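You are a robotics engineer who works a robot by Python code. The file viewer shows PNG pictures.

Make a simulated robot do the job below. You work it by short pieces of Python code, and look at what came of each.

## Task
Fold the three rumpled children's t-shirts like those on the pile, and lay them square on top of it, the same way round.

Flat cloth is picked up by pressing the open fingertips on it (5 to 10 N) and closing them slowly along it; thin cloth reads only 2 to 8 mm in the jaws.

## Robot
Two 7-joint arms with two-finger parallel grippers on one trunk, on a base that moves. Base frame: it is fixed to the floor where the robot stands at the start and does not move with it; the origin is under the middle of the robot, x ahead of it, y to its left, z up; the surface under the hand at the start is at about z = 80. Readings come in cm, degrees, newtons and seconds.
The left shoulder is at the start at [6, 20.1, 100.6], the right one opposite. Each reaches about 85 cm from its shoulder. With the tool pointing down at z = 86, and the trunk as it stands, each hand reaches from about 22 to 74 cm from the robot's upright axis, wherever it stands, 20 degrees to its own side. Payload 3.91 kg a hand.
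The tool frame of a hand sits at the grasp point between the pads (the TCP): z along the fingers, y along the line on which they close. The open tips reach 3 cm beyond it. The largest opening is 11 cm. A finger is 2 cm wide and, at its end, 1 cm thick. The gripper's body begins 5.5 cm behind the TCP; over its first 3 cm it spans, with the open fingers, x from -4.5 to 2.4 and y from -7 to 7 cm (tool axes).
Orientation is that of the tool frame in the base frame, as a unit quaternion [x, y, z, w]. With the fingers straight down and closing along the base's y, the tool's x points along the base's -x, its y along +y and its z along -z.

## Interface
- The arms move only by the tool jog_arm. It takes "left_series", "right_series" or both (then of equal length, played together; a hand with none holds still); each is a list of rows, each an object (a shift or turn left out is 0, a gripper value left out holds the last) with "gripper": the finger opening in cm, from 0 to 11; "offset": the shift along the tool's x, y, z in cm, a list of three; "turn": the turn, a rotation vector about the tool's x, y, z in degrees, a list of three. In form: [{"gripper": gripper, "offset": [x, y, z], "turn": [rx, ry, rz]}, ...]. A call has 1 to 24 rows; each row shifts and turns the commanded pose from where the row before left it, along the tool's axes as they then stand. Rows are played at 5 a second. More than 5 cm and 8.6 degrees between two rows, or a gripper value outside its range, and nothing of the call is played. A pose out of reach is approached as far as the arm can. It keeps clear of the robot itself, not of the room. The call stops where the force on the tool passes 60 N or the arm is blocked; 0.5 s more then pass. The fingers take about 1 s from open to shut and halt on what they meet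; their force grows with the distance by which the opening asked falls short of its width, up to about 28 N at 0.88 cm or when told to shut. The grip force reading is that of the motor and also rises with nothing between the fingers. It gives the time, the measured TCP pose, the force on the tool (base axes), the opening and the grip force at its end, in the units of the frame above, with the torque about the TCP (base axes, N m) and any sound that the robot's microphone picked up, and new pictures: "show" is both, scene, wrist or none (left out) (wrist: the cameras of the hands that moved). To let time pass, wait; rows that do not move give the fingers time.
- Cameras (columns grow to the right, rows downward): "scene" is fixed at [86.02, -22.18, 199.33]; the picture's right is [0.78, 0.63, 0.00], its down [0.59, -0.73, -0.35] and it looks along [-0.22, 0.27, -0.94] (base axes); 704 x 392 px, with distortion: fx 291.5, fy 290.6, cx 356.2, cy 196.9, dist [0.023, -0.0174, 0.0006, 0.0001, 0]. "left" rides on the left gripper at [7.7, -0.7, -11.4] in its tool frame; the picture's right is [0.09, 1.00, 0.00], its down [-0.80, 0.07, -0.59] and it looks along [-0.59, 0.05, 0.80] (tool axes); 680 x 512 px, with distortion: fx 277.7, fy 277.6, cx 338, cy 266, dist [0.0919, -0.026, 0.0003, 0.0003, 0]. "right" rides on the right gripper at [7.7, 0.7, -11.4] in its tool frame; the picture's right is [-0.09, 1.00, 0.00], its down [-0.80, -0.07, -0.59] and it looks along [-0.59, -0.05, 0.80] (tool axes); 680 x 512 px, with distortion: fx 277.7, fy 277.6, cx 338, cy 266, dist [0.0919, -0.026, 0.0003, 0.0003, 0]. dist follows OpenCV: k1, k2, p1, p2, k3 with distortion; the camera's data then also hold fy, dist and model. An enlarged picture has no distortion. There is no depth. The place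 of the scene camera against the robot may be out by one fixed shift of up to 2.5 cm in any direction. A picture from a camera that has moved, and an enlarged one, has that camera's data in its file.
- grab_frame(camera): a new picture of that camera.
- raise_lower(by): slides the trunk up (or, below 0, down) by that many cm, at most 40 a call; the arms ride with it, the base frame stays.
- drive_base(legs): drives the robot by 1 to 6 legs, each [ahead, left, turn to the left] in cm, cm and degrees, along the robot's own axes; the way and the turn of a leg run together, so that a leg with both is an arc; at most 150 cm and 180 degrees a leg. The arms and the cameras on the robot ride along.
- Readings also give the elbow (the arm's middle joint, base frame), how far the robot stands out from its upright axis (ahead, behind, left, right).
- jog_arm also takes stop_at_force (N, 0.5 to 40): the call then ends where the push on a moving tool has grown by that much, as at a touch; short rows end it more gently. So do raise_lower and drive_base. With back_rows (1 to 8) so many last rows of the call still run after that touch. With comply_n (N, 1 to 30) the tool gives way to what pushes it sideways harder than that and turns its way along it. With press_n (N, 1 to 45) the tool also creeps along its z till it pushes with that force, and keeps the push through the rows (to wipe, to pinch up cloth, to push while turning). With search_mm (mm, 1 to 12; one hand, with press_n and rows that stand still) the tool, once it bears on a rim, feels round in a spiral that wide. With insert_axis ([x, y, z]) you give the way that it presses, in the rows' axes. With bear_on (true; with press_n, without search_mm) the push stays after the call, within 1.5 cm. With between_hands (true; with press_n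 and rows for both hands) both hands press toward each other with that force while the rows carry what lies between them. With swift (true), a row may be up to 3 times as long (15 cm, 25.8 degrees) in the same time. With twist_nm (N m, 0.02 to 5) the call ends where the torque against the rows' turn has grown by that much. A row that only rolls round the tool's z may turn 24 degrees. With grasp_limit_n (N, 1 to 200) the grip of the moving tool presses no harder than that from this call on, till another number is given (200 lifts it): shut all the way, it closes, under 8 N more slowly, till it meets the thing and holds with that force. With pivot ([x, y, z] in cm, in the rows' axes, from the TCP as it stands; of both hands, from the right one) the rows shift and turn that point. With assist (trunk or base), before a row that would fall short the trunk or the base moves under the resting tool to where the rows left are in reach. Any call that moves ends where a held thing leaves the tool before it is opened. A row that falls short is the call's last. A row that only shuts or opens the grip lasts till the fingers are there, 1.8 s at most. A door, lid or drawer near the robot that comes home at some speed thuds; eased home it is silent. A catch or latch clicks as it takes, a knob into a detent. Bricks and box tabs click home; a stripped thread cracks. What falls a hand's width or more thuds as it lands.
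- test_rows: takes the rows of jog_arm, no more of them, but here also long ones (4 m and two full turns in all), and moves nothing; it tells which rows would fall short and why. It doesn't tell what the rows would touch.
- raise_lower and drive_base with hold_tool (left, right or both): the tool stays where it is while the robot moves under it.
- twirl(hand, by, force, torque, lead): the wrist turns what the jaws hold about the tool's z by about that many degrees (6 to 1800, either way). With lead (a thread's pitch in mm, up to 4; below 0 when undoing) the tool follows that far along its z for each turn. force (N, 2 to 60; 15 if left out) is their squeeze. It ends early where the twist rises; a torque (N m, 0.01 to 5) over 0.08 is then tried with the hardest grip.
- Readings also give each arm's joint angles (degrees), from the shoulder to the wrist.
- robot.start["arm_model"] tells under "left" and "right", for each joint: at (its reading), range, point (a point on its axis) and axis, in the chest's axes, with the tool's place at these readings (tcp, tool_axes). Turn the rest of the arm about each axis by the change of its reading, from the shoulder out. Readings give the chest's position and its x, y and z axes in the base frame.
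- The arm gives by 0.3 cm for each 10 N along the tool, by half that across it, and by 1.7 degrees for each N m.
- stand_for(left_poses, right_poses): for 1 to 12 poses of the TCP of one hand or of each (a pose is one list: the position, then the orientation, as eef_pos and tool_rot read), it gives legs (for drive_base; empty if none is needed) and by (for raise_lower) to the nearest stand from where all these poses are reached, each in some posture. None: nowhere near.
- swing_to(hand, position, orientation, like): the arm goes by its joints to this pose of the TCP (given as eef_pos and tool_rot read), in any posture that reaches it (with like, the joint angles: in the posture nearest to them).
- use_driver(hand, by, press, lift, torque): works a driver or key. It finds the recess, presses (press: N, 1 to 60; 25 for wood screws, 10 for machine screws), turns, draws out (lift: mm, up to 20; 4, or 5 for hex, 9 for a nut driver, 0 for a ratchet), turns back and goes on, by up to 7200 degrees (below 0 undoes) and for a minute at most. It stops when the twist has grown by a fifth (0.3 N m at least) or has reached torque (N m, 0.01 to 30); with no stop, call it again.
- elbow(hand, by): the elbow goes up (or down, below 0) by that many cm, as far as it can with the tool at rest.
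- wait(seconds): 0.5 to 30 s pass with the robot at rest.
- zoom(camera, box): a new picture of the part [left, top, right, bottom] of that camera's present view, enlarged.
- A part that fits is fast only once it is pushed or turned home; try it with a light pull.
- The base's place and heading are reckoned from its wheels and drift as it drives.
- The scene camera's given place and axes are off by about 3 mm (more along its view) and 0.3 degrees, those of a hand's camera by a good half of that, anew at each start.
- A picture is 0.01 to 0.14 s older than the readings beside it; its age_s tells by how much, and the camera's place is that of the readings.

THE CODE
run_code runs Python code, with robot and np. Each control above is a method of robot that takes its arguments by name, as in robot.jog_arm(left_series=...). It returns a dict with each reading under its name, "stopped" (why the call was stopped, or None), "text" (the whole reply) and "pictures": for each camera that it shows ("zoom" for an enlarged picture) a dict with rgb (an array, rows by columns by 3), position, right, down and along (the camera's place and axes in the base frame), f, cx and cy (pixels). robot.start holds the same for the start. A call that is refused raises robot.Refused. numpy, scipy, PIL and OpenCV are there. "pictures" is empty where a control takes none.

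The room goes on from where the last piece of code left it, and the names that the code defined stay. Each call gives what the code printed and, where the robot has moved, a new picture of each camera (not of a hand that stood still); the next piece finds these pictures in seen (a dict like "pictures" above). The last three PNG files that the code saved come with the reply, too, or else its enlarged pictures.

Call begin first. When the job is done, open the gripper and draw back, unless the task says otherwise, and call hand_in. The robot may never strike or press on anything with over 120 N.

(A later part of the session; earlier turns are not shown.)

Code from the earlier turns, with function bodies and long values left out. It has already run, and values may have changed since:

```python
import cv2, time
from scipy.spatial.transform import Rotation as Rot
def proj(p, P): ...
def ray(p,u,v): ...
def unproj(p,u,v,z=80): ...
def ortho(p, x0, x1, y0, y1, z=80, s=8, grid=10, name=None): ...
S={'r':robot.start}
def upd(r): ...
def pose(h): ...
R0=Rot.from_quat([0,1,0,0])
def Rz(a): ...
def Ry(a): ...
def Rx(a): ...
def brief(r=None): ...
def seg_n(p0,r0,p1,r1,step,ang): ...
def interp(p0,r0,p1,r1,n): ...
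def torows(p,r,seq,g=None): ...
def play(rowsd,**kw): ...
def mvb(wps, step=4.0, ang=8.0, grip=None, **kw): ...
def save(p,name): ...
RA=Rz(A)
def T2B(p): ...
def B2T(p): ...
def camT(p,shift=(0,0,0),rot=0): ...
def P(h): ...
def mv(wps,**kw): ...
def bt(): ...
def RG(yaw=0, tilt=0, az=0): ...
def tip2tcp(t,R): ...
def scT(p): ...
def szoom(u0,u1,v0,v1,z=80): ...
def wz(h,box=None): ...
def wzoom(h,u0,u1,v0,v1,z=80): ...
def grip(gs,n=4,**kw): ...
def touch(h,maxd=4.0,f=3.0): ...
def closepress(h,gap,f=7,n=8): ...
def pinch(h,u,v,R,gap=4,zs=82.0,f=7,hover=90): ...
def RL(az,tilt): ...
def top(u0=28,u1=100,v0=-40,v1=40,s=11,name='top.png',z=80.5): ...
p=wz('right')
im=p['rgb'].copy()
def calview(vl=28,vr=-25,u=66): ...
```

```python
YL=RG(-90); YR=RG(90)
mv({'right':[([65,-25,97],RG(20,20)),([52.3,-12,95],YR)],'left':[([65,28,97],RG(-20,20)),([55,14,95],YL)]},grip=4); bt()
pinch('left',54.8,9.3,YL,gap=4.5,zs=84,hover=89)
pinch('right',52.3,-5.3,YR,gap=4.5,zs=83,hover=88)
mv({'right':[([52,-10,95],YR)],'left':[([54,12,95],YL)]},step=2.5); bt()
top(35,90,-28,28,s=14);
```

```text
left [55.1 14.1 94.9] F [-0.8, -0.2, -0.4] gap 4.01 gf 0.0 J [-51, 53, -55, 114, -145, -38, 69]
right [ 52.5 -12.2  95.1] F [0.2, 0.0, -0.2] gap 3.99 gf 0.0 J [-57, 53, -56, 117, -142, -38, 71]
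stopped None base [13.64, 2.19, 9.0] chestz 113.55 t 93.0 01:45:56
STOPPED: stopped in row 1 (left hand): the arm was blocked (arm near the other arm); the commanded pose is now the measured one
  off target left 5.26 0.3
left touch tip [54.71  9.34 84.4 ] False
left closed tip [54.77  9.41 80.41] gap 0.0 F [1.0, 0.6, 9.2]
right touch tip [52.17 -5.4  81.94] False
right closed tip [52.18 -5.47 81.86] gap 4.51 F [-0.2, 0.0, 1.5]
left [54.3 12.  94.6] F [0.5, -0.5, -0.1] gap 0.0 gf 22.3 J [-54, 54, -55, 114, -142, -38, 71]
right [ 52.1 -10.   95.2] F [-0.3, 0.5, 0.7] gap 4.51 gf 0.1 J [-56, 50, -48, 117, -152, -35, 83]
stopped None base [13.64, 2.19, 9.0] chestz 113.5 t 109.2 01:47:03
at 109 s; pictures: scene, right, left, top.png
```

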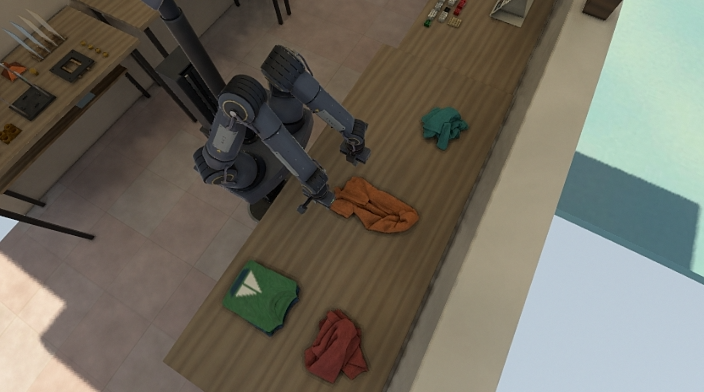

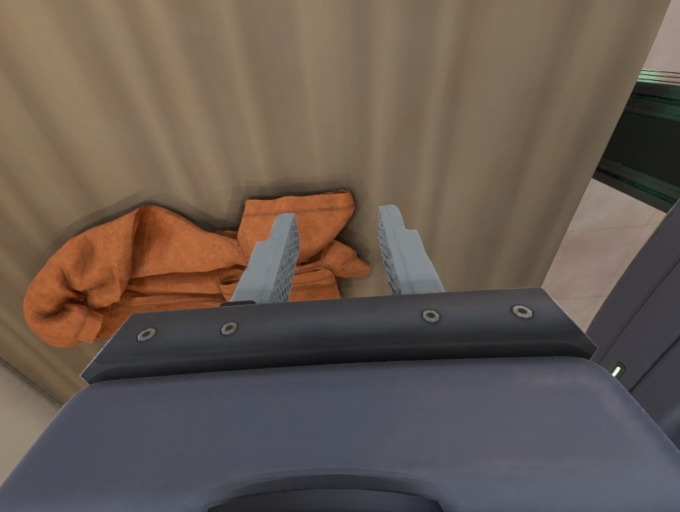

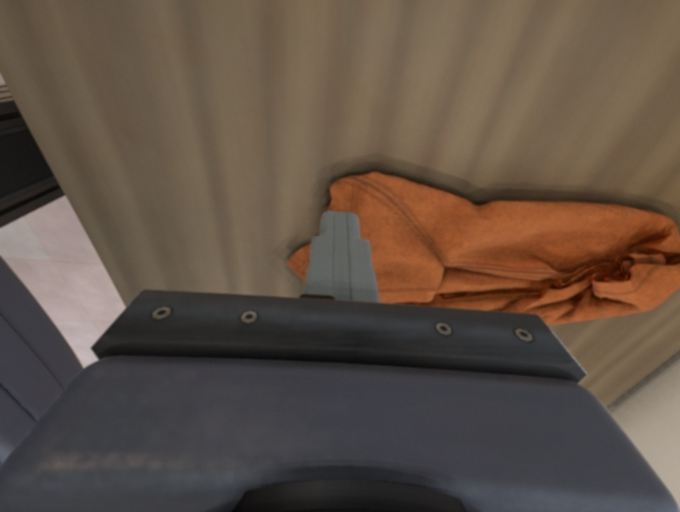

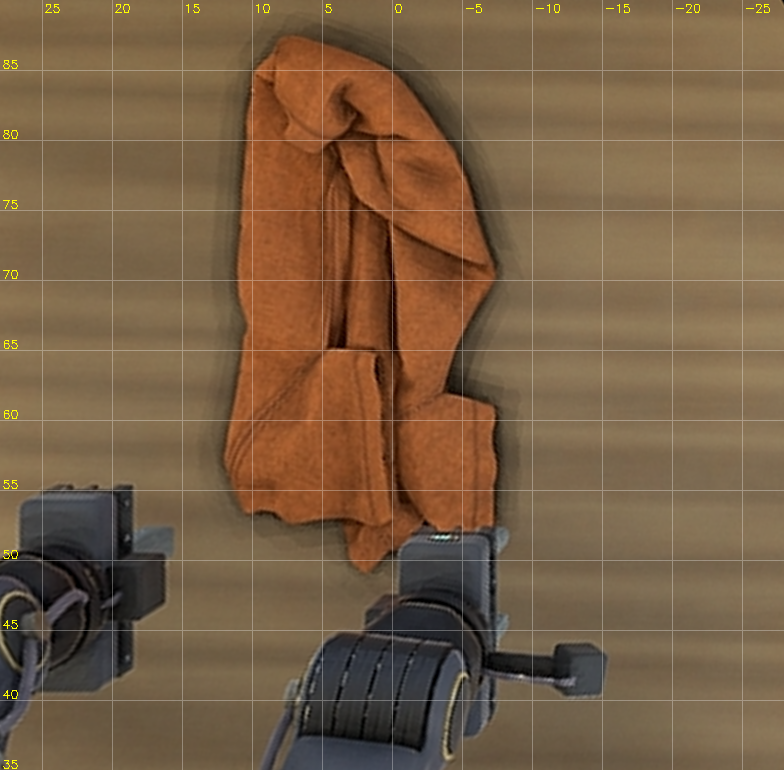

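```python
from scipy.optimize import least_squares
AM=robot.start['arm_model']
def chestT():
    r=S['r']; c=np.array(r['chest position']); M=np.array(r['chest axes']).T
    return RA.inv().apply(c), RA.inv().as_matrix()@M
def fk(h,q,ch=None):
    m=AM[h]; R=np.eye(3); t=np.zeros(3); pts=[]
    for i in range(7):
        a=np.array(m['axis'][i]); a/=np.linalg.norm(a); p=np.array(m['point'][i])
        pts.append(R@p+t)
        Ri=Rot.from_rotvec(a*np.radians(q[i]-m['at'][i])).as_matrix()
        t=R@(p-Ri@p)+t; R=R@Ri
    tcp=R@np.array(m['tcp'])+t; Rt=R@np.array(m['tool_axes']).T
    c,M=ch if ch is not None else chestT()
    return M@tcp+c, Rot.from_matrix(M@Rt), np.array(pts)@M.T+c
for h in ('left','right'):
    p,R,pts=fk(h,S['r'][h+'_joint angles']); print(p,P(h)[0],np.degrees((R.inv()*P(h)[1]).magnitude()),pts[3],B2T(S['r'][h+'_elbow']))
QH={'left':np.array([34,20,39,100,-38,60,26.]),'right':np.array([5,17,6,100,-27,55,17.])}
print(robot.test_rows(left_series=[{'offset':[0,0,-5]}]).keys())
for h in QH:
    for dq in ([0]*7,[20,0,0,0,0,0,0],[0,0,20,0,0,0,0]):
        p,R,pts=fk(h,QH[h]+dq); print(h,dq,np.round(p),np.round(pts[3]))
```

```text
[54.20528703 11.99168048 94.52323014] [54.33495013 12.01691287 94.61      ] 0.17806605908637796 [ 36.15019861   5.864996   139.61573515] [ 36.0590496    6.02079244 139.67      ]
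[51.95562701 -9.99460934 95.11877617] [52.07586587 -9.97430671 95.22      ] 0.1921454887734701 [ 34.3228682   -8.04478588 141.26907066] [ 34.34531849  -7.94904384 141.18      ]
dict_keys(['stopped', 'text', 'every row is in reach', 'pictures'])
left [0, 0, 0, 0, 0, 0, 0] [ 61.  28. 110.] [ 30.  37. 141.]
left [20, 0, 0, 0, 0, 0, 0] [ 56.  40. 105.] [ 27.  39. 140.]
left [0, 0, 20, 0, 0, 0, 0] [ 62.  16. 117.] [ 30.  37. 141.]
right [0, 0, 0, 0, 0, 0, 0] [ 61. -27. 110.] [ 29. -32. 143.]
right [20, 0, 0, 0, 0, 0, 0] [ 56. -40. 106.] [ 28. -35. 142.]
right [0, 0, 20, 0, 0, 0, 0] [ 61. -14. 116.] [ 29. -32. 144.]
at 109 s; pictures: scene
```

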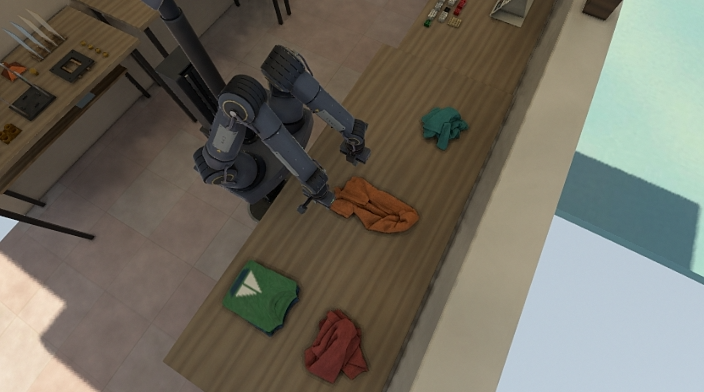

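```python
def swivel(h,pts):
    s,e,w=pts[1],pts[3],pts[5]; n=(w-s)/np.linalg.norm(w-s)
    up=np.array([0,0,1.])-n*n[2]; up/=np.linalg.norm(up); lf=np.cross(up,n)
    d=e-s; a=np.degrees(np.arctan2(d@lf,d@up))
    return a if h=='left' else -a
def ik(h,pos,R,sw=35,q0=None,ch=None):
    ch=ch or chestT(); rg=np.array(AM[h]['range'],float); lo=rg[:,0]+3; hi=rg[:,1]-3
    def f(q):
        p,Rr,pts=fk(h,q,ch)
        return np.r_[p-pos,np.degrees((Rr.inv()*R).as_rotvec())*0.5,(swivel(h,pts)-sw)*0.02]
    best=None
    starts=[q0] if q0 is not None else [[20,30,25,90,-35,60,j7] for j7 in (0,-100,100)]
    for s in starts:
        o=least_squares(f,np.clip(np.array(s,float),lo+.1,hi-.1),bounds=(lo,hi),max_nfev=60)
        c=o.cost+(0.5 if o.x[5]<0 else 0)
        if best is None or c<best[0]: best=(c,o)
        if c<1e-3: break
    o=best[1]; return o.x, float(np.linalg.norm(o.fun[:6]))
def swing(h,pos,R,sw=35):
    q,e=ik(h,np.array(pos,float),R,sw); 
    r=upd(robot.swing_to(hand=h,position=[float(x) for x in T2B(pos)],orientation=[float(x) for x in (RA*R).as_quat()],like=[float(x) for x in q]))
    if r['stopped']: print('swing stopped',r['stopped'])
    return r
def sws():
    return {h:round(swivel(h,fk(h,S['r'][h+'_joint angles'])[2])) for h in ('left','right')}
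print(sws())
for h,pos,R in (('left',[55,20,100],YL),('right',[53,-18,100],YR)):
    q,e=ik(h,np.array(pos),R); print(np.round(q),e)
mv({'right':[([53,-22,103],YR)],'left':[([55,24,103],YL)]},grip=4.5)
swing('left',[55,20,100],YL); swing('right',[53,-18,100],YR); bt(); print(sws())
class Halt(Exception): pass
def chk(r):
    if r['stopped']: raise Halt(r['stopped'])
    return r
def tip(h):
    p,R=P(h); return p+R.apply([0,0,3])
def pinch(h,u,v,R,gap=4,zs=82.0,f=7,hover=90):
    if hover: chk(mv({h:[(tip2tcp([u,v,hover],R),R)]},grip=gap))
    chk(mv({h:[(tip2tcp([u,v,zs],R),R)]},step=2.5,grip=gap))
    r=touch(h,zs-79.2); print(h,'touch tip',np.round(tip(h),2))
    if not r['stopped'] or 'force' not in r['stopped']: raise Halt('no touch: %s'%r['stopped'])
    r=closepress(h,gap,f); print(h,'closed tip',np.round(tip(h),2),'gap',r[h+'_finger_gap'],'F',r[h+'_ft_force'])
```

```text
{'left': -22, 'right': -15}
[ 21.  29.  31. 113. -45.  53. -52.] 1.7806880591202017e-13
[ 17.  29.  31. 117. -45.  52. -46.] 3.4081033294434276e-14
  off target right 0.61 0.7
left [55.  20.  99.8] F [-0.3, -0.5, -0.3] gap 4.48 gf 0.0 J [19, 29, 28, 114, -44, 52, -52]
right [ 53. -18. 100.] F [0.0, -0.2, -0.2] gap 4.51 gf 0.0 J [15, 28, 28, 117, -44, 51, -47]
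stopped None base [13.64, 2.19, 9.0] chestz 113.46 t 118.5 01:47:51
{'left': 34, 'right': 33}
at 119 s; pictures: scene, right, left
```

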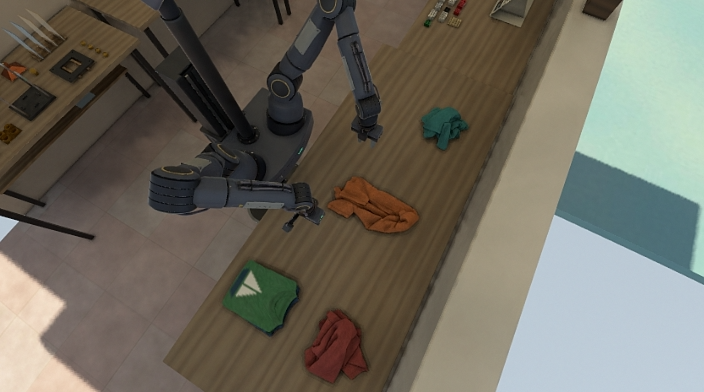

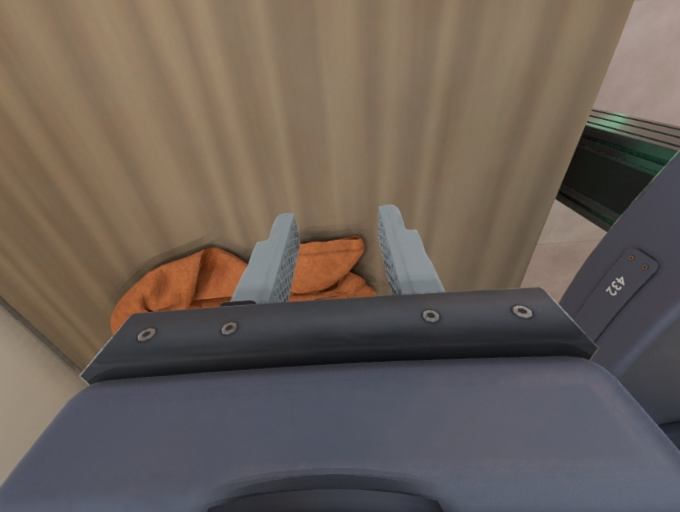

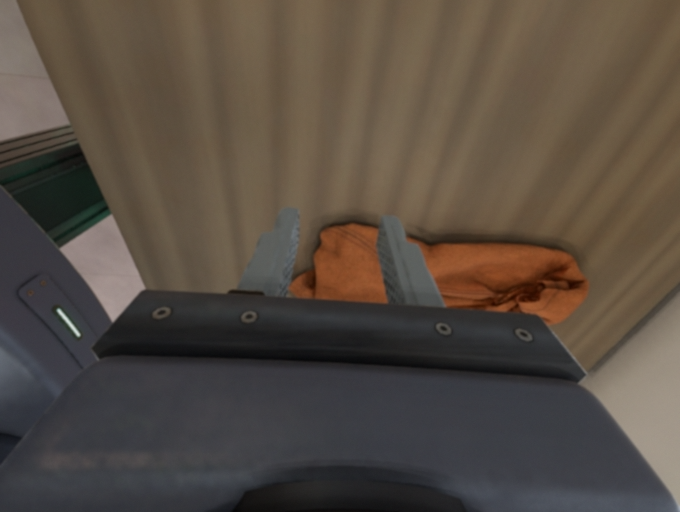

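```python
pinch('left',54.8,9.3,YL,gap=4.5,zs=83,hover=89)
pinch('right',52.3,-5.3,YR,gap=4.5,zs=82.5,hover=88)
mv({'right':[([52,-10,95],YR)],'left':[([54,12,95],YL)]},step=2.5); bt(); print(sws())
top(35,90,-28,28,s=14);
```

```text
left touch tip [54.92  9.53 80.78]
left closed tip [55.07  9.46 80.52] gap 0.72 F [1.2, -0.1, 7.1]
right touch tip [52.6  -4.98 80.59]
right closed tip [52.65 -4.85 80.45] gap 0.62 F [1.4, 0.5, 6.6]
left [54.  12.2 95. ] F [-0.4, 0.6, -0.7] gap 0.45 gf 28.6 J [6, 40, 23, 115, -51, 46, -34]
right [ 52.  -10.1  94.9] F [0.8, 0.8, -0.9] gap 0.39 gf 28.0 J [1, 41, 23, 117, -52, 45, -29]
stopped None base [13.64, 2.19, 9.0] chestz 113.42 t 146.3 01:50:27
{'left': 34, 'right': 34}
at 146 s; pictures: scene, right, left, top.png
```

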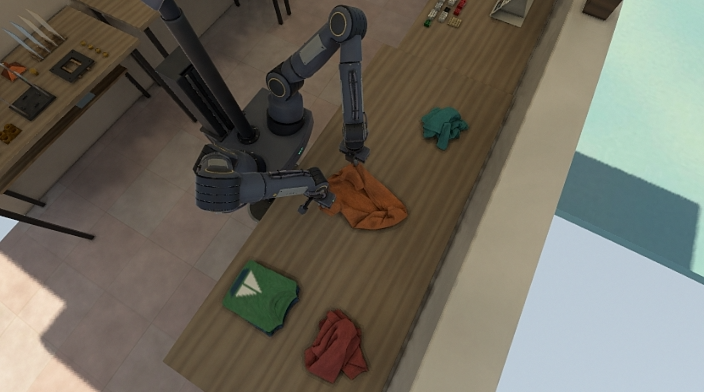

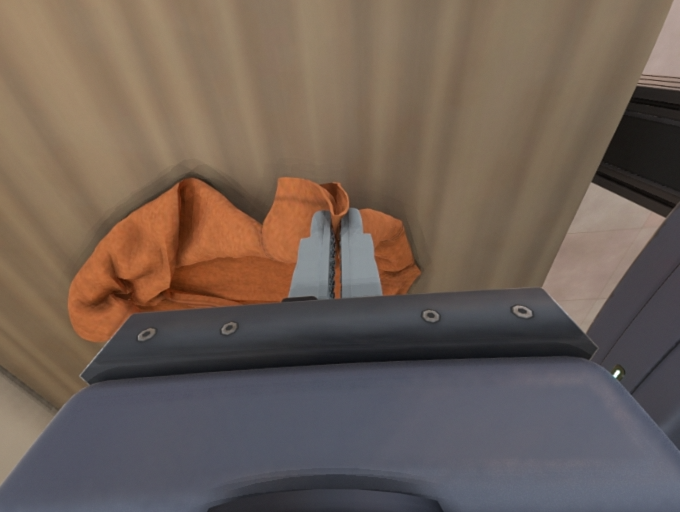

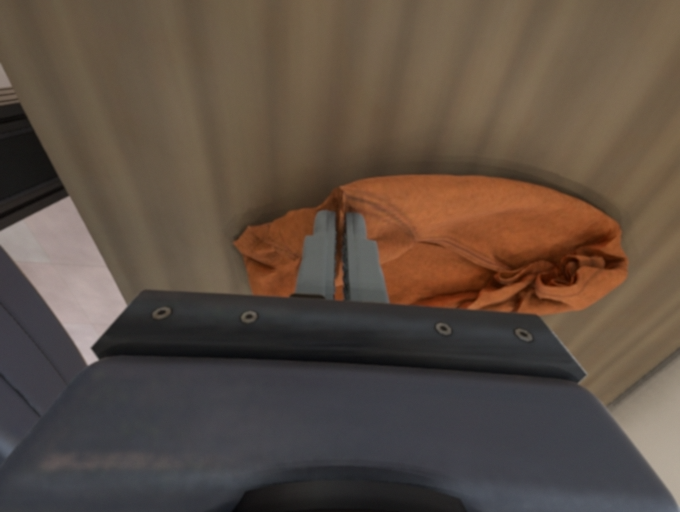

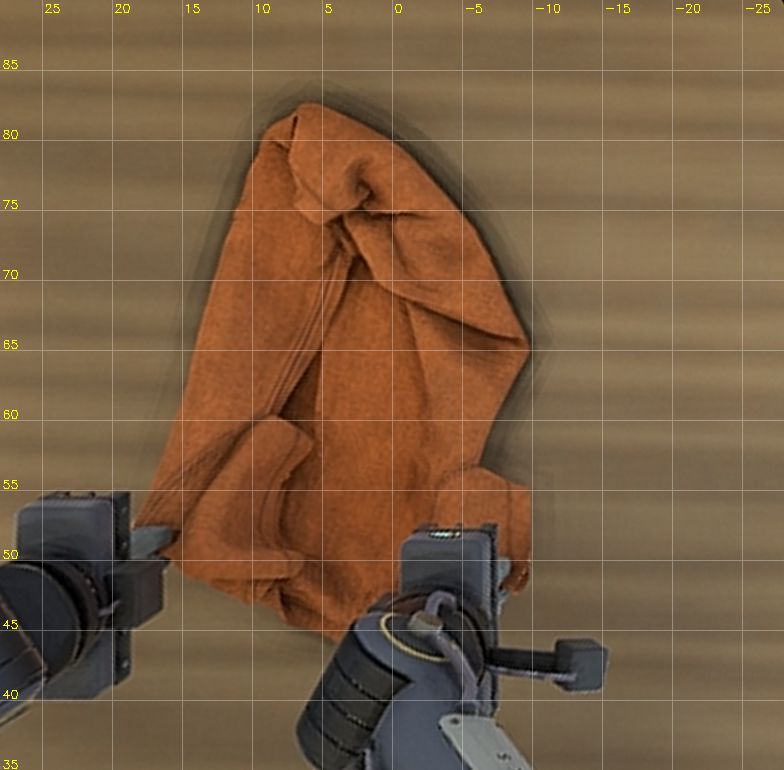

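```python
def both(u,z,w,tilt=0,vc=0,**kw):
    return {'left':([u,vc+w/2,z],RG(-90,tilt)),'right':([u,vc-w/2,z],RG(90,tilt))}
def mv2(lst,**kw):
    return mv({h:[b[h] for b in lst] for h in ('left','right')},**kw)
mv2([both(60,115,27,15),both(66,138,31,45)],step=4); upd(robot.wait(seconds=1)); bt(); print(sws())
save(szoom(55,80,-30,30,112),'z1.png')
```

```text
left [ 66.1  15.1 138. ] F [0.1, 0.4, -0.2] gap 0.43 gf 28.2 J [-1, 10, 34, 78, -47, 66, -56]
right [ 65.9 -15.6 137.9] F [-0.4, -0.1, -0.2] gap 0.36 gf 28.2 J [-2, 10, 34, 78, -47, 66, -55]
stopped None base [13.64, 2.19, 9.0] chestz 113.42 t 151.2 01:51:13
{'left': 36, 'right': 36}
at 151 s; pictures: scene, right, left, z1.png
```

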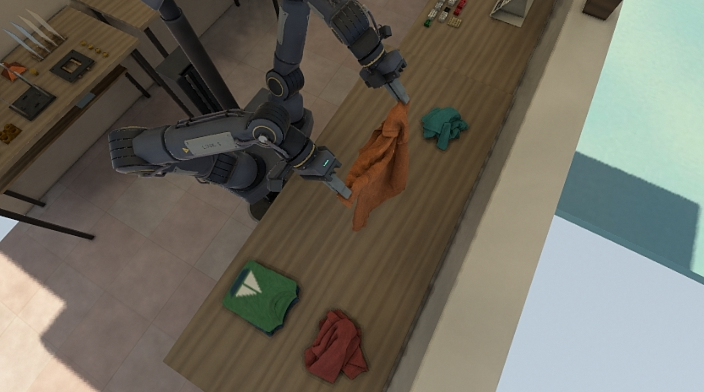

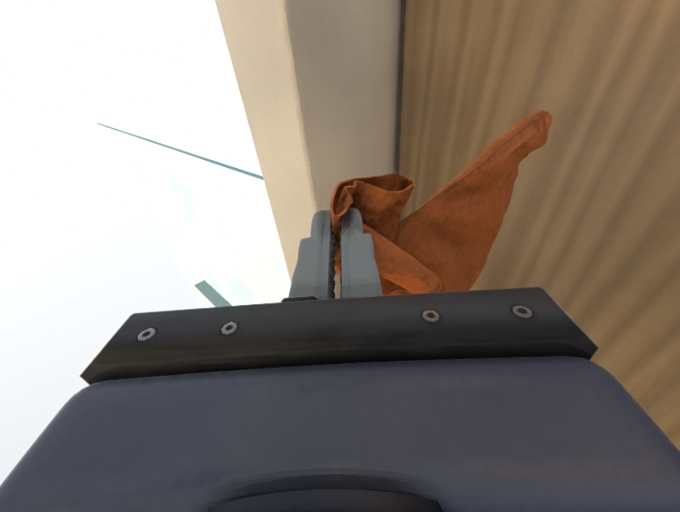

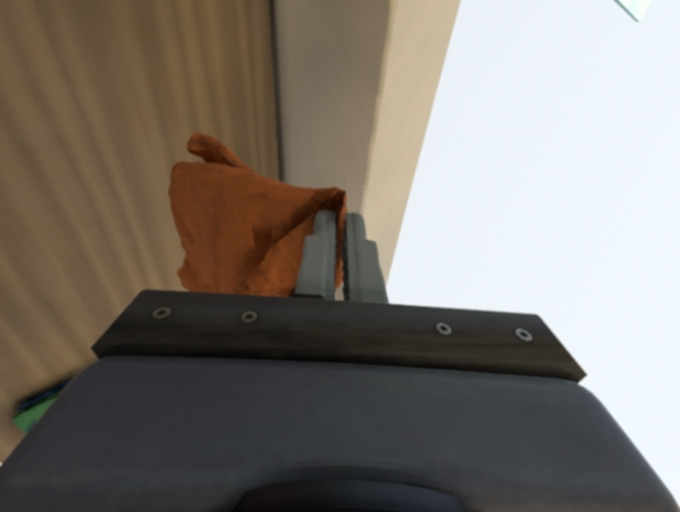

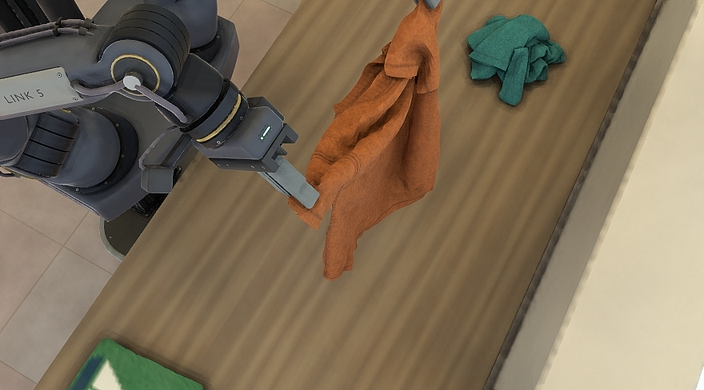

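```python
mv2([both(55,138,31,40)],step=3)
r=mv2([both(55,138,43,40)],step=0.5,stop_at_force=2.0); upd(robot.wait(seconds=0.6)); bt()
save(szoom(45,68,-35,45,112),'z1.png')
```

```text
STOPPED: stopped in row 10 (left hand): the force on the tool changed by as much as was asked; the commanded pose now lies on the row's line, as far along as the tool got
left [ 54.9  19.4 137.7] F [0.2, -2.0, 0.2] gap 0.43 gf 28.1 J [5, -10, 31, 91, -28, 69, -67]
right [ 55.5 -19.3 138.2] F [-0.7, 1.4, -0.2] gap 0.36 gf 27.7 J [4, -8, 32, 89, -30, 70, -66]
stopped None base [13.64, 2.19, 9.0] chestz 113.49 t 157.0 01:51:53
at 157 s; pictures: scene, right, left, z1.png
```

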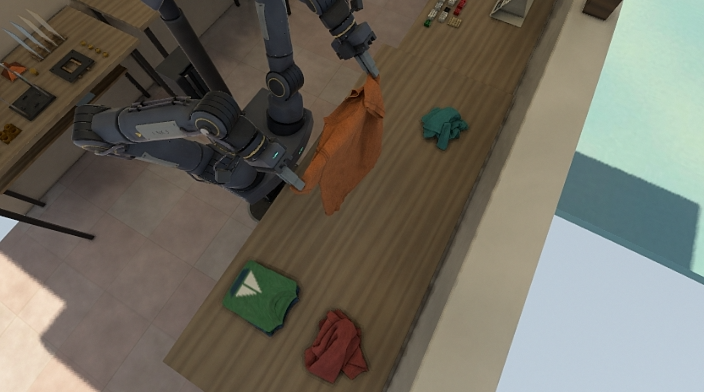

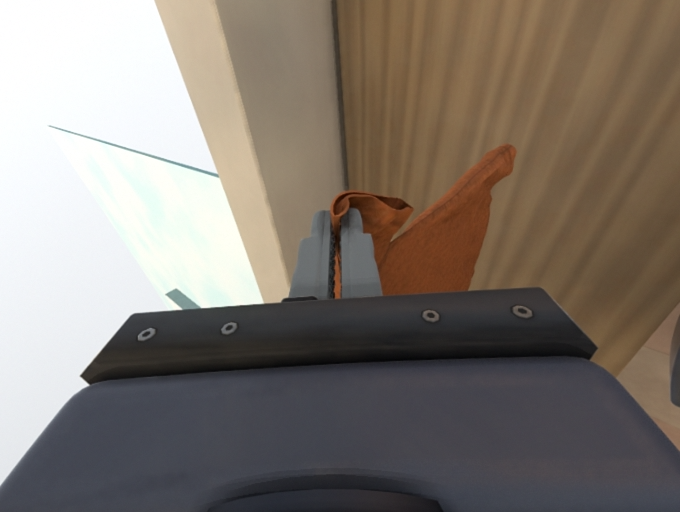

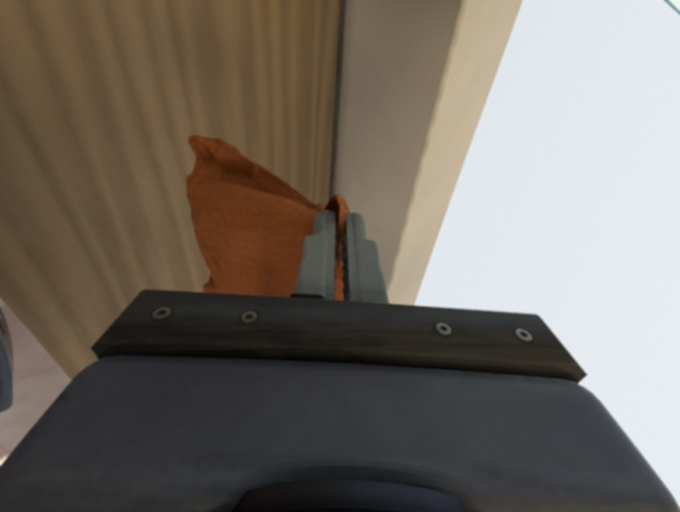

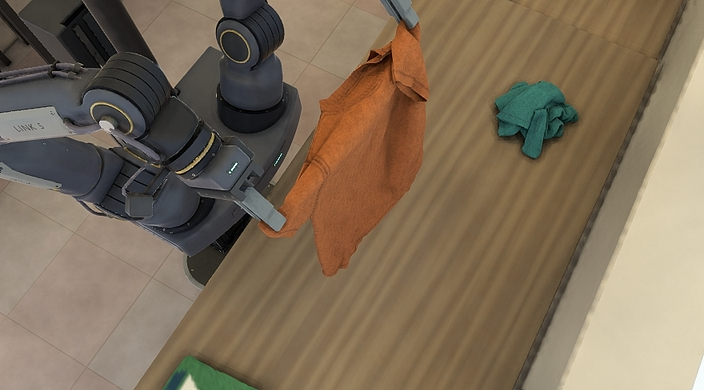

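```python
def bothT(u,z,w,tilt=0,vc=0,yl=-90,yr=90):
    Rl,Rr=RG(yl,tilt),RG(yr,tilt)
    return {'left':(tip2tcp([u,vc+w/2,z],Rl),Rl),'right':(tip2tcp([u,vc-w/2,z],Rr),Rr)}
def test2(lst):
    d={}
    for h in lst[0]:
        d[h+'_series']=torows(*pose(h),[(T2B(b[h][0]),RA*b[h][1]) for b in lst])
    return robot.test_rows(**d)['text']
w=37.5
path=[bothT(91,130,w,65),bothT(90,120,w,55),bothT(72,100,w,35),bothT(52,86,w,10),bothT(44,82,w,0)]
print(test2(path))
```

```text
every row is in reach
at 158 s; pictures: scene
```

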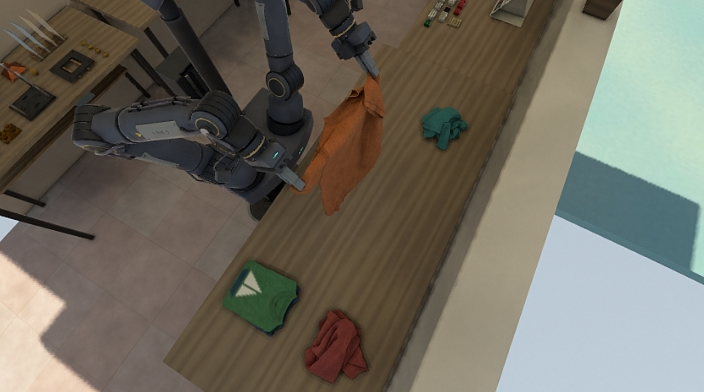

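```python
chk(mv2(path[:1],step=3.5)); upd(robot.wait(seconds=1)); bt()
save(szoom(80,100,-30,35,110),'z1.png')
chk(mv2(path[1:],step=3)); bt(); print(sws())
top(30,100,-35,35,s=12);
```

```text
left [ 88.2  18.9 131.1] F [1.1, -1.3, -0.6] gap 0.43 gf 27.4 J [0, 36, 22, 60, -66, 33, -52]
right [ 87.9 -18.7 130.9] F [-0.2, 2.1, 0.0] gap 0.36 gf 27.8 J [-1, 37, 21, 60, -66, 33, -52]
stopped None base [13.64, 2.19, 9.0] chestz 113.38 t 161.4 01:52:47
left [44.3 18.9 85.1] F [-1.2, -0.5, 0.3] gap 0.38 gf 28.3 J [6, 46, 3, 134, -95, 22, 1]
right [ 44.2 -18.7  85.1] F [0.0, 0.8, 0.6] gap 0.36 gf 28.4 J [5, 46, 3, 134, -94, 22, 1]
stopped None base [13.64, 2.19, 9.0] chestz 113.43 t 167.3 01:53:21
{'left': 23, 'right': 23}
at 167 s; pictures: scene, right, left, z1.png, top.png
```

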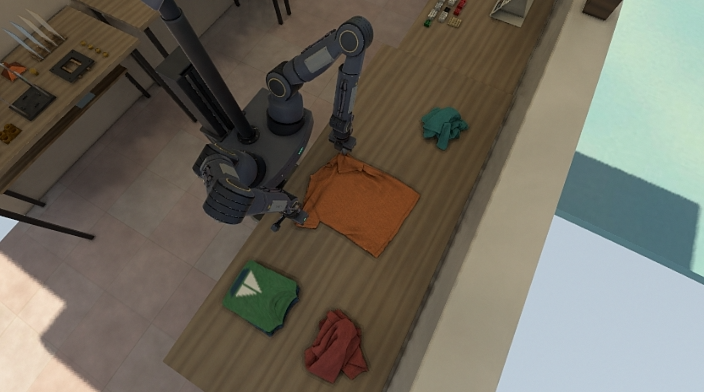

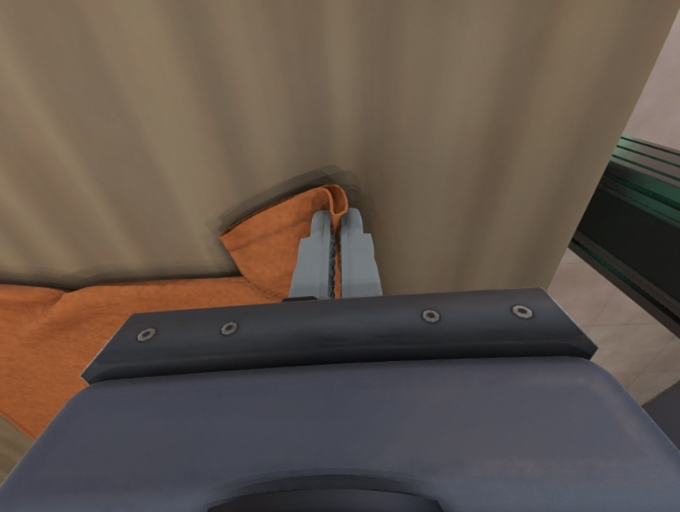

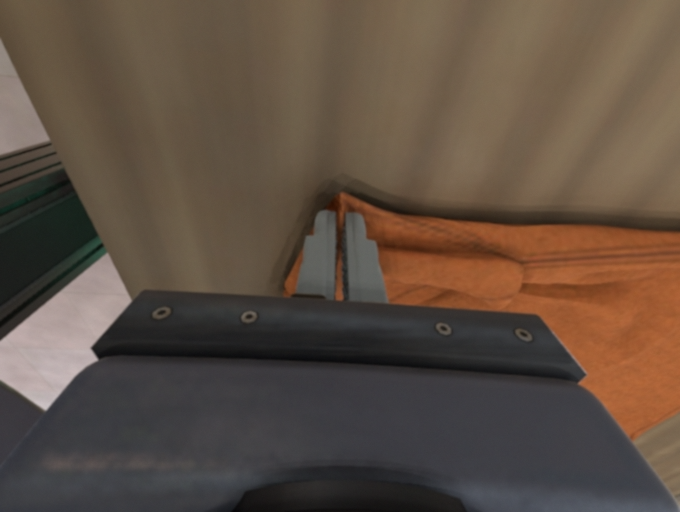

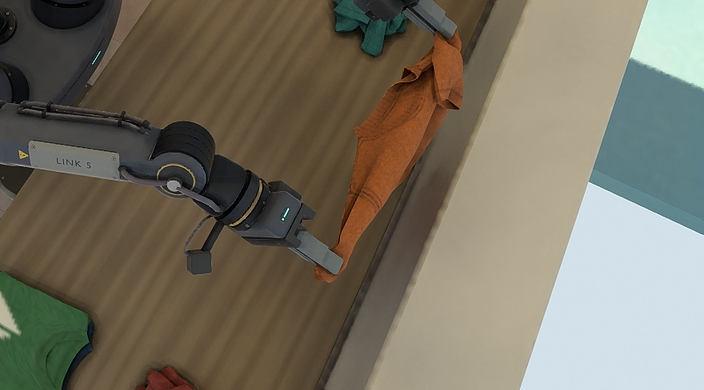

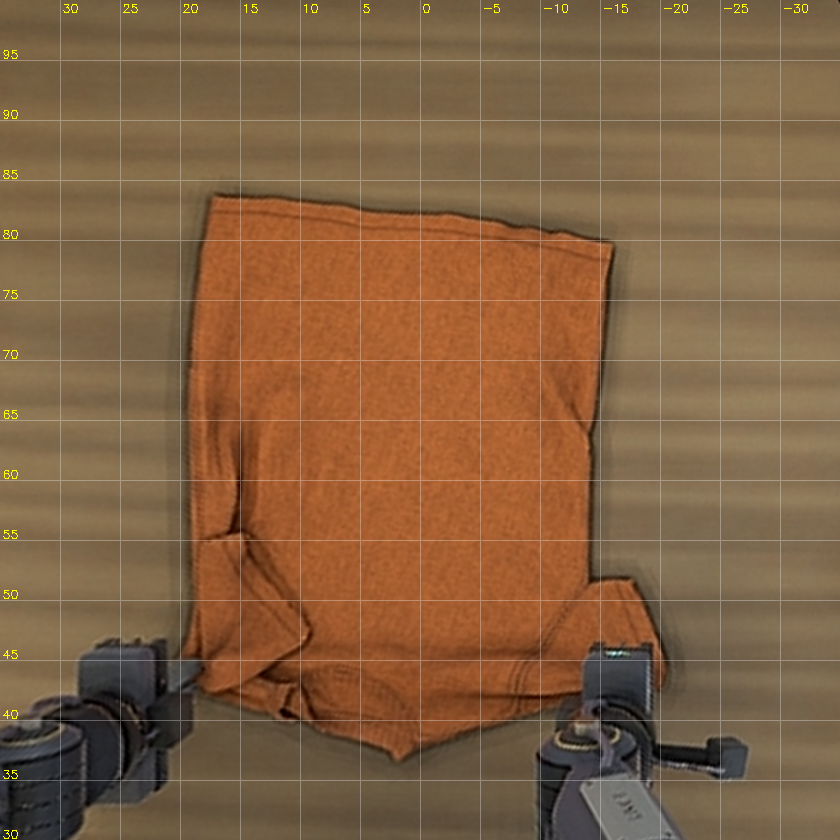

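```python
mv2([bothT(44,81,37.5,0)],step=1)
grip({'left':3.5,'right':3.5},4)
def park():
    return mv({'left':[([42,36,104],YL)],'right':[([42,-36,104],YR)]})
mv2([bothT(44,92,39,0)],step=3); park(); bt()
top(30,95,-32,32,s=14)
p=szoom(33,58,-15,25); ortho(p,33,58,-15,25,z=80.5,s=25,grid=5,name='z1.png');
```

```text
left [ 42.1  35.9 103.8] F [-0.7, -0.6, -1.5] gap 3.48 gf 0.0 J [39, -1, 12, 127, -24, 47, -102]
right [ 41.9 -36.  104.2] F [-0.2, -0.5, 0.9] gap 3.45 gf 0.0 J [38, -1, 12, 126, -24, 49, -101]
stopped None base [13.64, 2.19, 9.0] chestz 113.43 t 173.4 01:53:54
at 173 s; pictures: scene, right, left, top.png, z1.png
```

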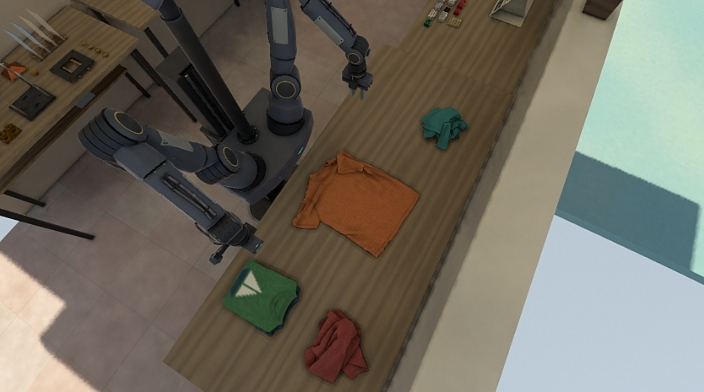

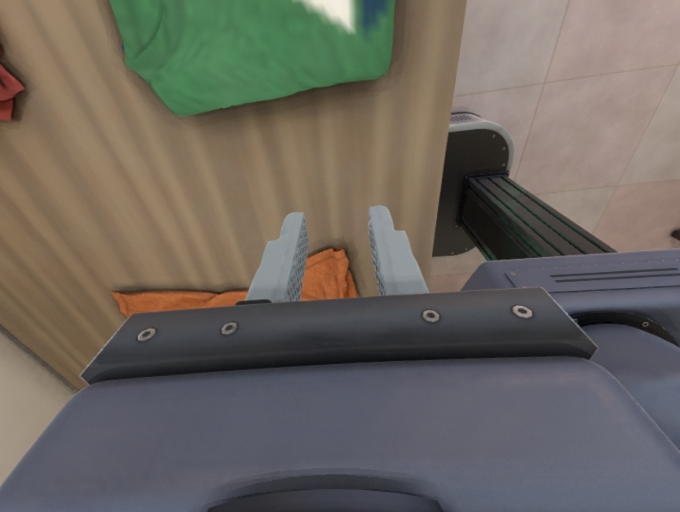

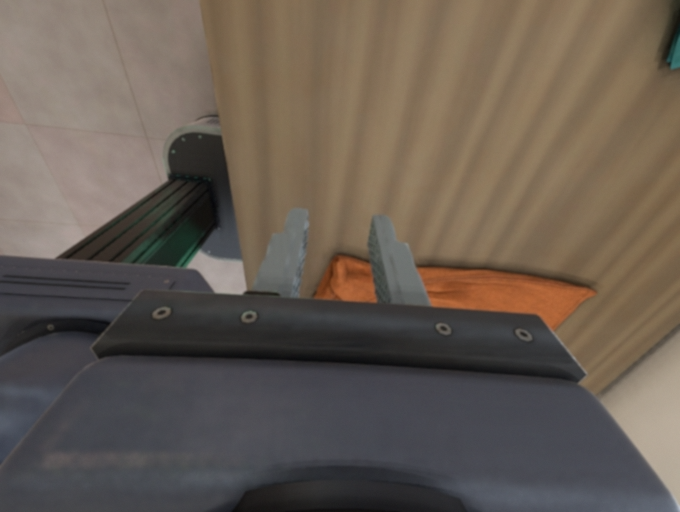

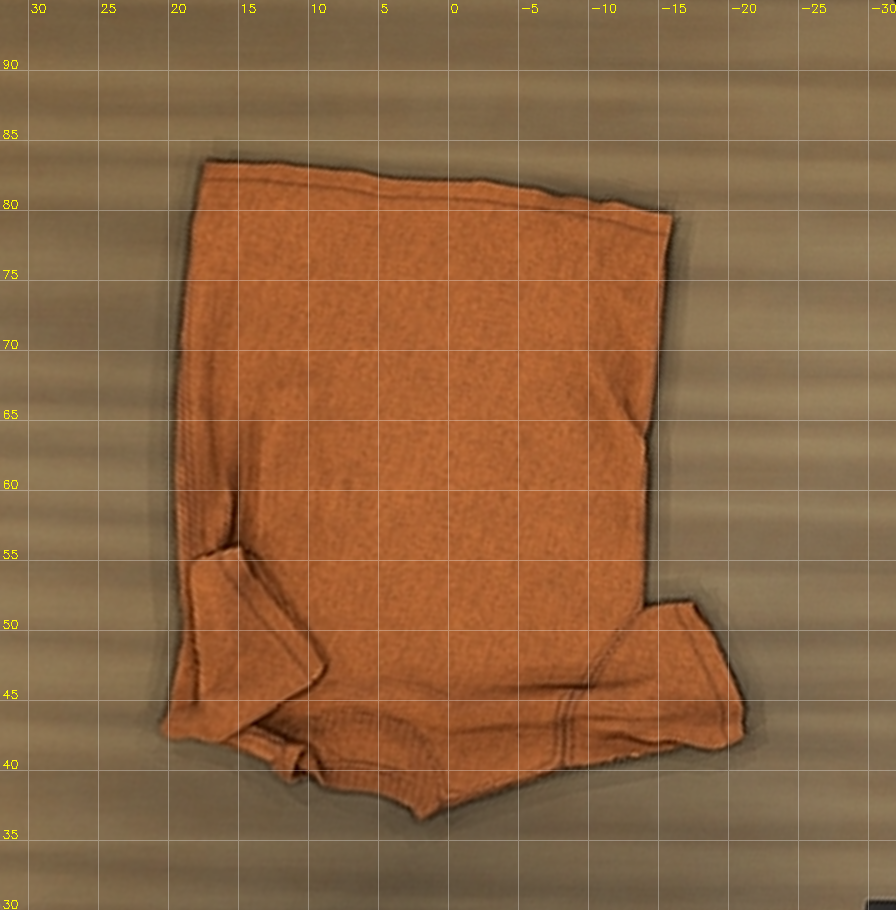

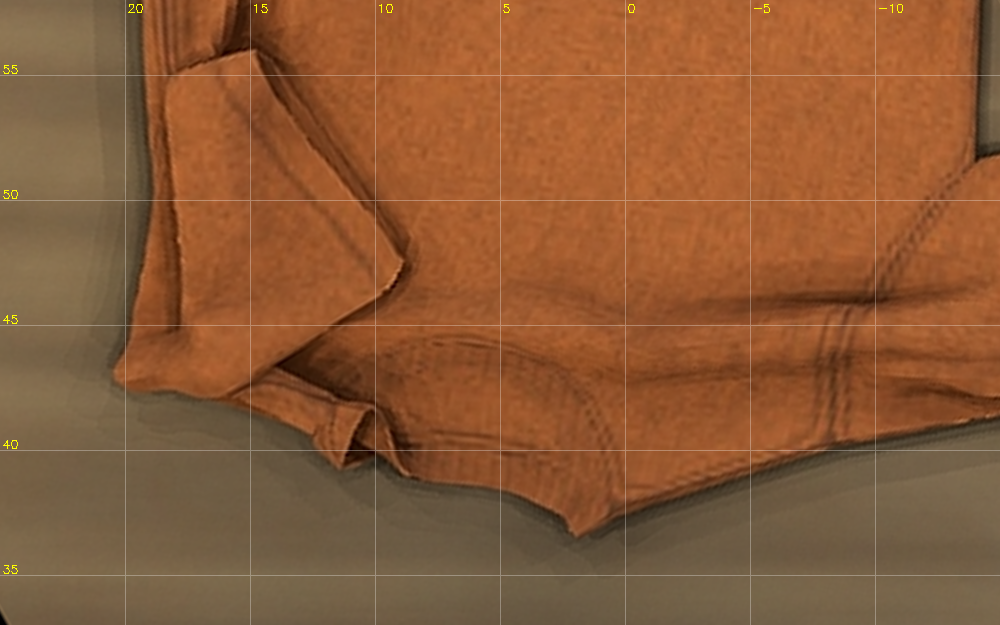

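```python
mv({'right':[([46,-10,98],RG(60)),([46,3,92],RG(0,0))]},grip=11); bt()
p=wzoom('right',34,50,-4,16,80.5); save(p['rgb'][::-1,::-1],'z1.png')
```

```text
left [ 42.1  35.9 103.8] F [0.1, 0.1, 0.0] gap 3.48 gf 0.2 J [39, -2, 12, 127, -24, 48, -102]
right [45.8  3.1 91.9] F [-0.2, 0.3, -0.9] gap 11.02 gf 0.1 J [-34, 51, 7, 115, -40, 34, 77]
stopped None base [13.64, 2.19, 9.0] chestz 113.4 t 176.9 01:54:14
at 177 s; pictures: scene, right, z1.png
```

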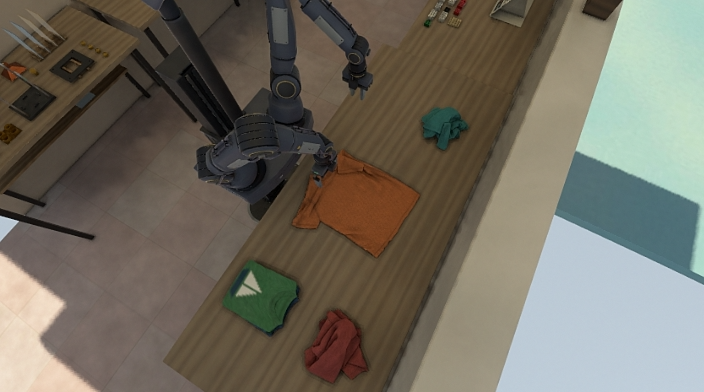

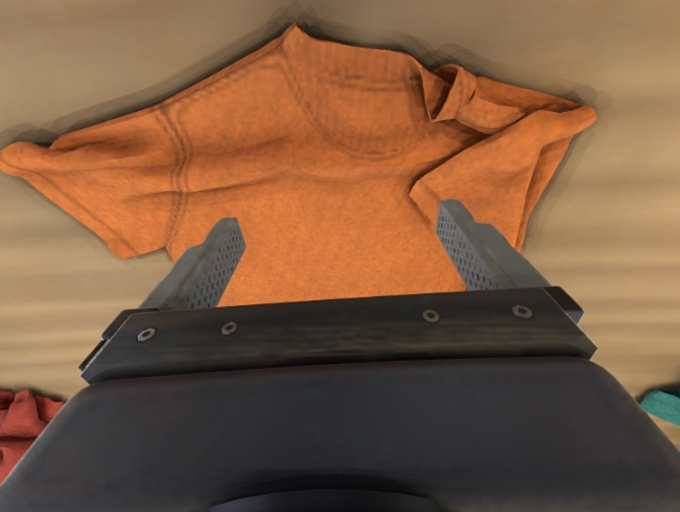

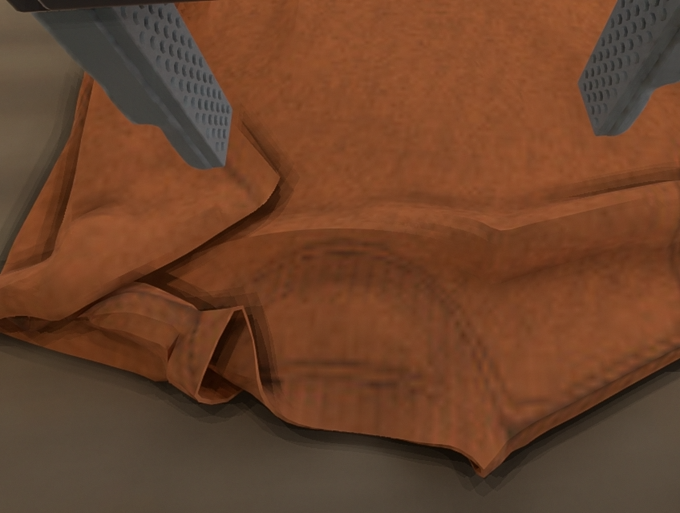

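```python
mv({'right':[([46,-10,98],RG(60)),([44,-30,102],YR)]},grip=4)
Rl=RG(-50)
chk(mv({'left':[([48,20,96],RG(-70)),(tip2tcp([48,12,86],Rl),Rl)]},grip=3.5))
p=wzoom('left',42,56,6,20,81); ortho(p,40,58,4,24,z=81,s=35,grid=2,name='z1.png'); bt()
```

```text
left [47.8 12.  89. ] F [0.0, -0.6, -0.1] gap 3.48 gf 0.1 J [-8, 44, 5, 126, -60, 27, 20]
right [ 44.1 -30.3 102. ] F [0.1, 0.7, -0.9] gap 3.98 gf 0.1 J [36, 5, 23, 130, -31, 45, -82]
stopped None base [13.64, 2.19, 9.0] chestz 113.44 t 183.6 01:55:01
at 184 s; pictures: scene, right, left, z1.png
```

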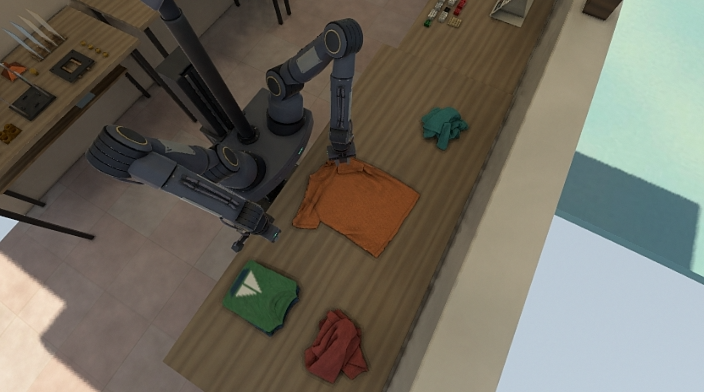

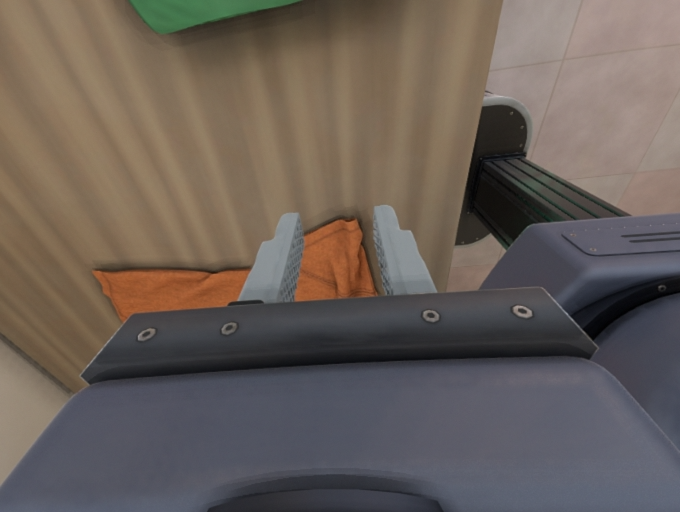

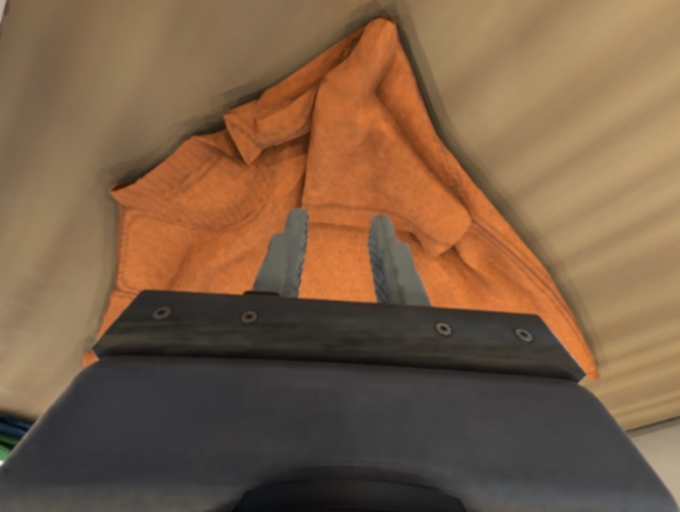

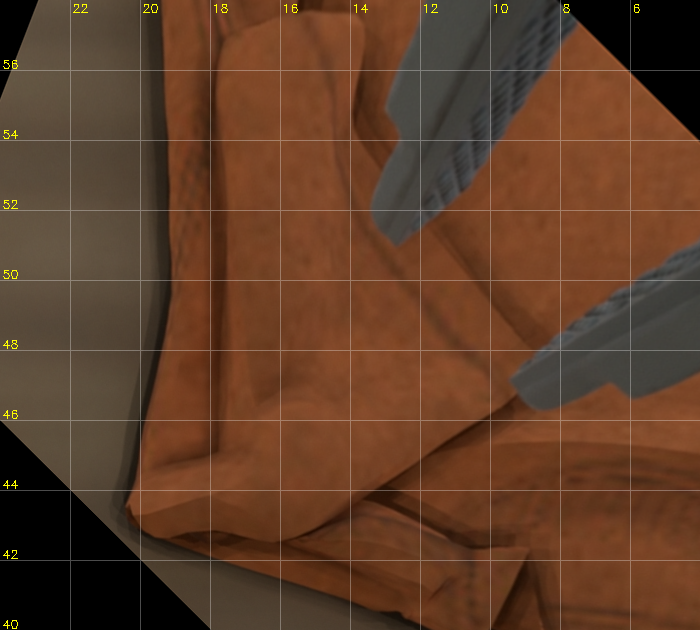

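```python
chk(mv({'left':[(tip2tcp([48.2,11.6,83],Rl),Rl)]},grip=4,step=2))
r=touch('left',3.5,f=1.5); print(tip('left'),r['stopped'])
play({'left':[{'gripper':float(g)} for g in np.linspace(4,0,9)[1:]]+[{'gripper':0.}]*2}); bt()
t=tip('left'); mv({'left':[(tip2tcp([47,14,86],Rl),Rl)]},step=1.5); bt()
save(szoom(38,60,0,25,82),'z1.png')
```

```text
[48.07249708 11.62477421 80.49006006] stopped in row 8 (left hand): the force on the tool changed by as much as was asked; the commanded pose now lies on the row's line, as far along as the tool got
left [48.  11.7 83.5] F [-0.4, -0.4, 1.9] gap 0.34 gf 17.7 J [-14, 55, -6, 124, -72, 16, 32]
right [ 44.1 -30.3 102. ] F [-0.5, 0.1, 0.0] gap 3.98 gf 0.0 J [36, 5, 23, 130, -31, 45, -82]
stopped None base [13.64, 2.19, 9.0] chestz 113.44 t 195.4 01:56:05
left [47.  13.9 88.8] F [0.3, 1.0, 0.6] gap 0.34 gf 17.9 J [-7, 42, 2, 129, -62, 24, 19]
right [ 44.1 -30.3 102. ] F [0.6, -0.2, 0.1] gap 3.98 gf 0.0 J [36, 5, 23, 129, -31, 45, -82]
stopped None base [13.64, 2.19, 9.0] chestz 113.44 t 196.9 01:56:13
at 197 s; pictures: scene, left, z1.png
```

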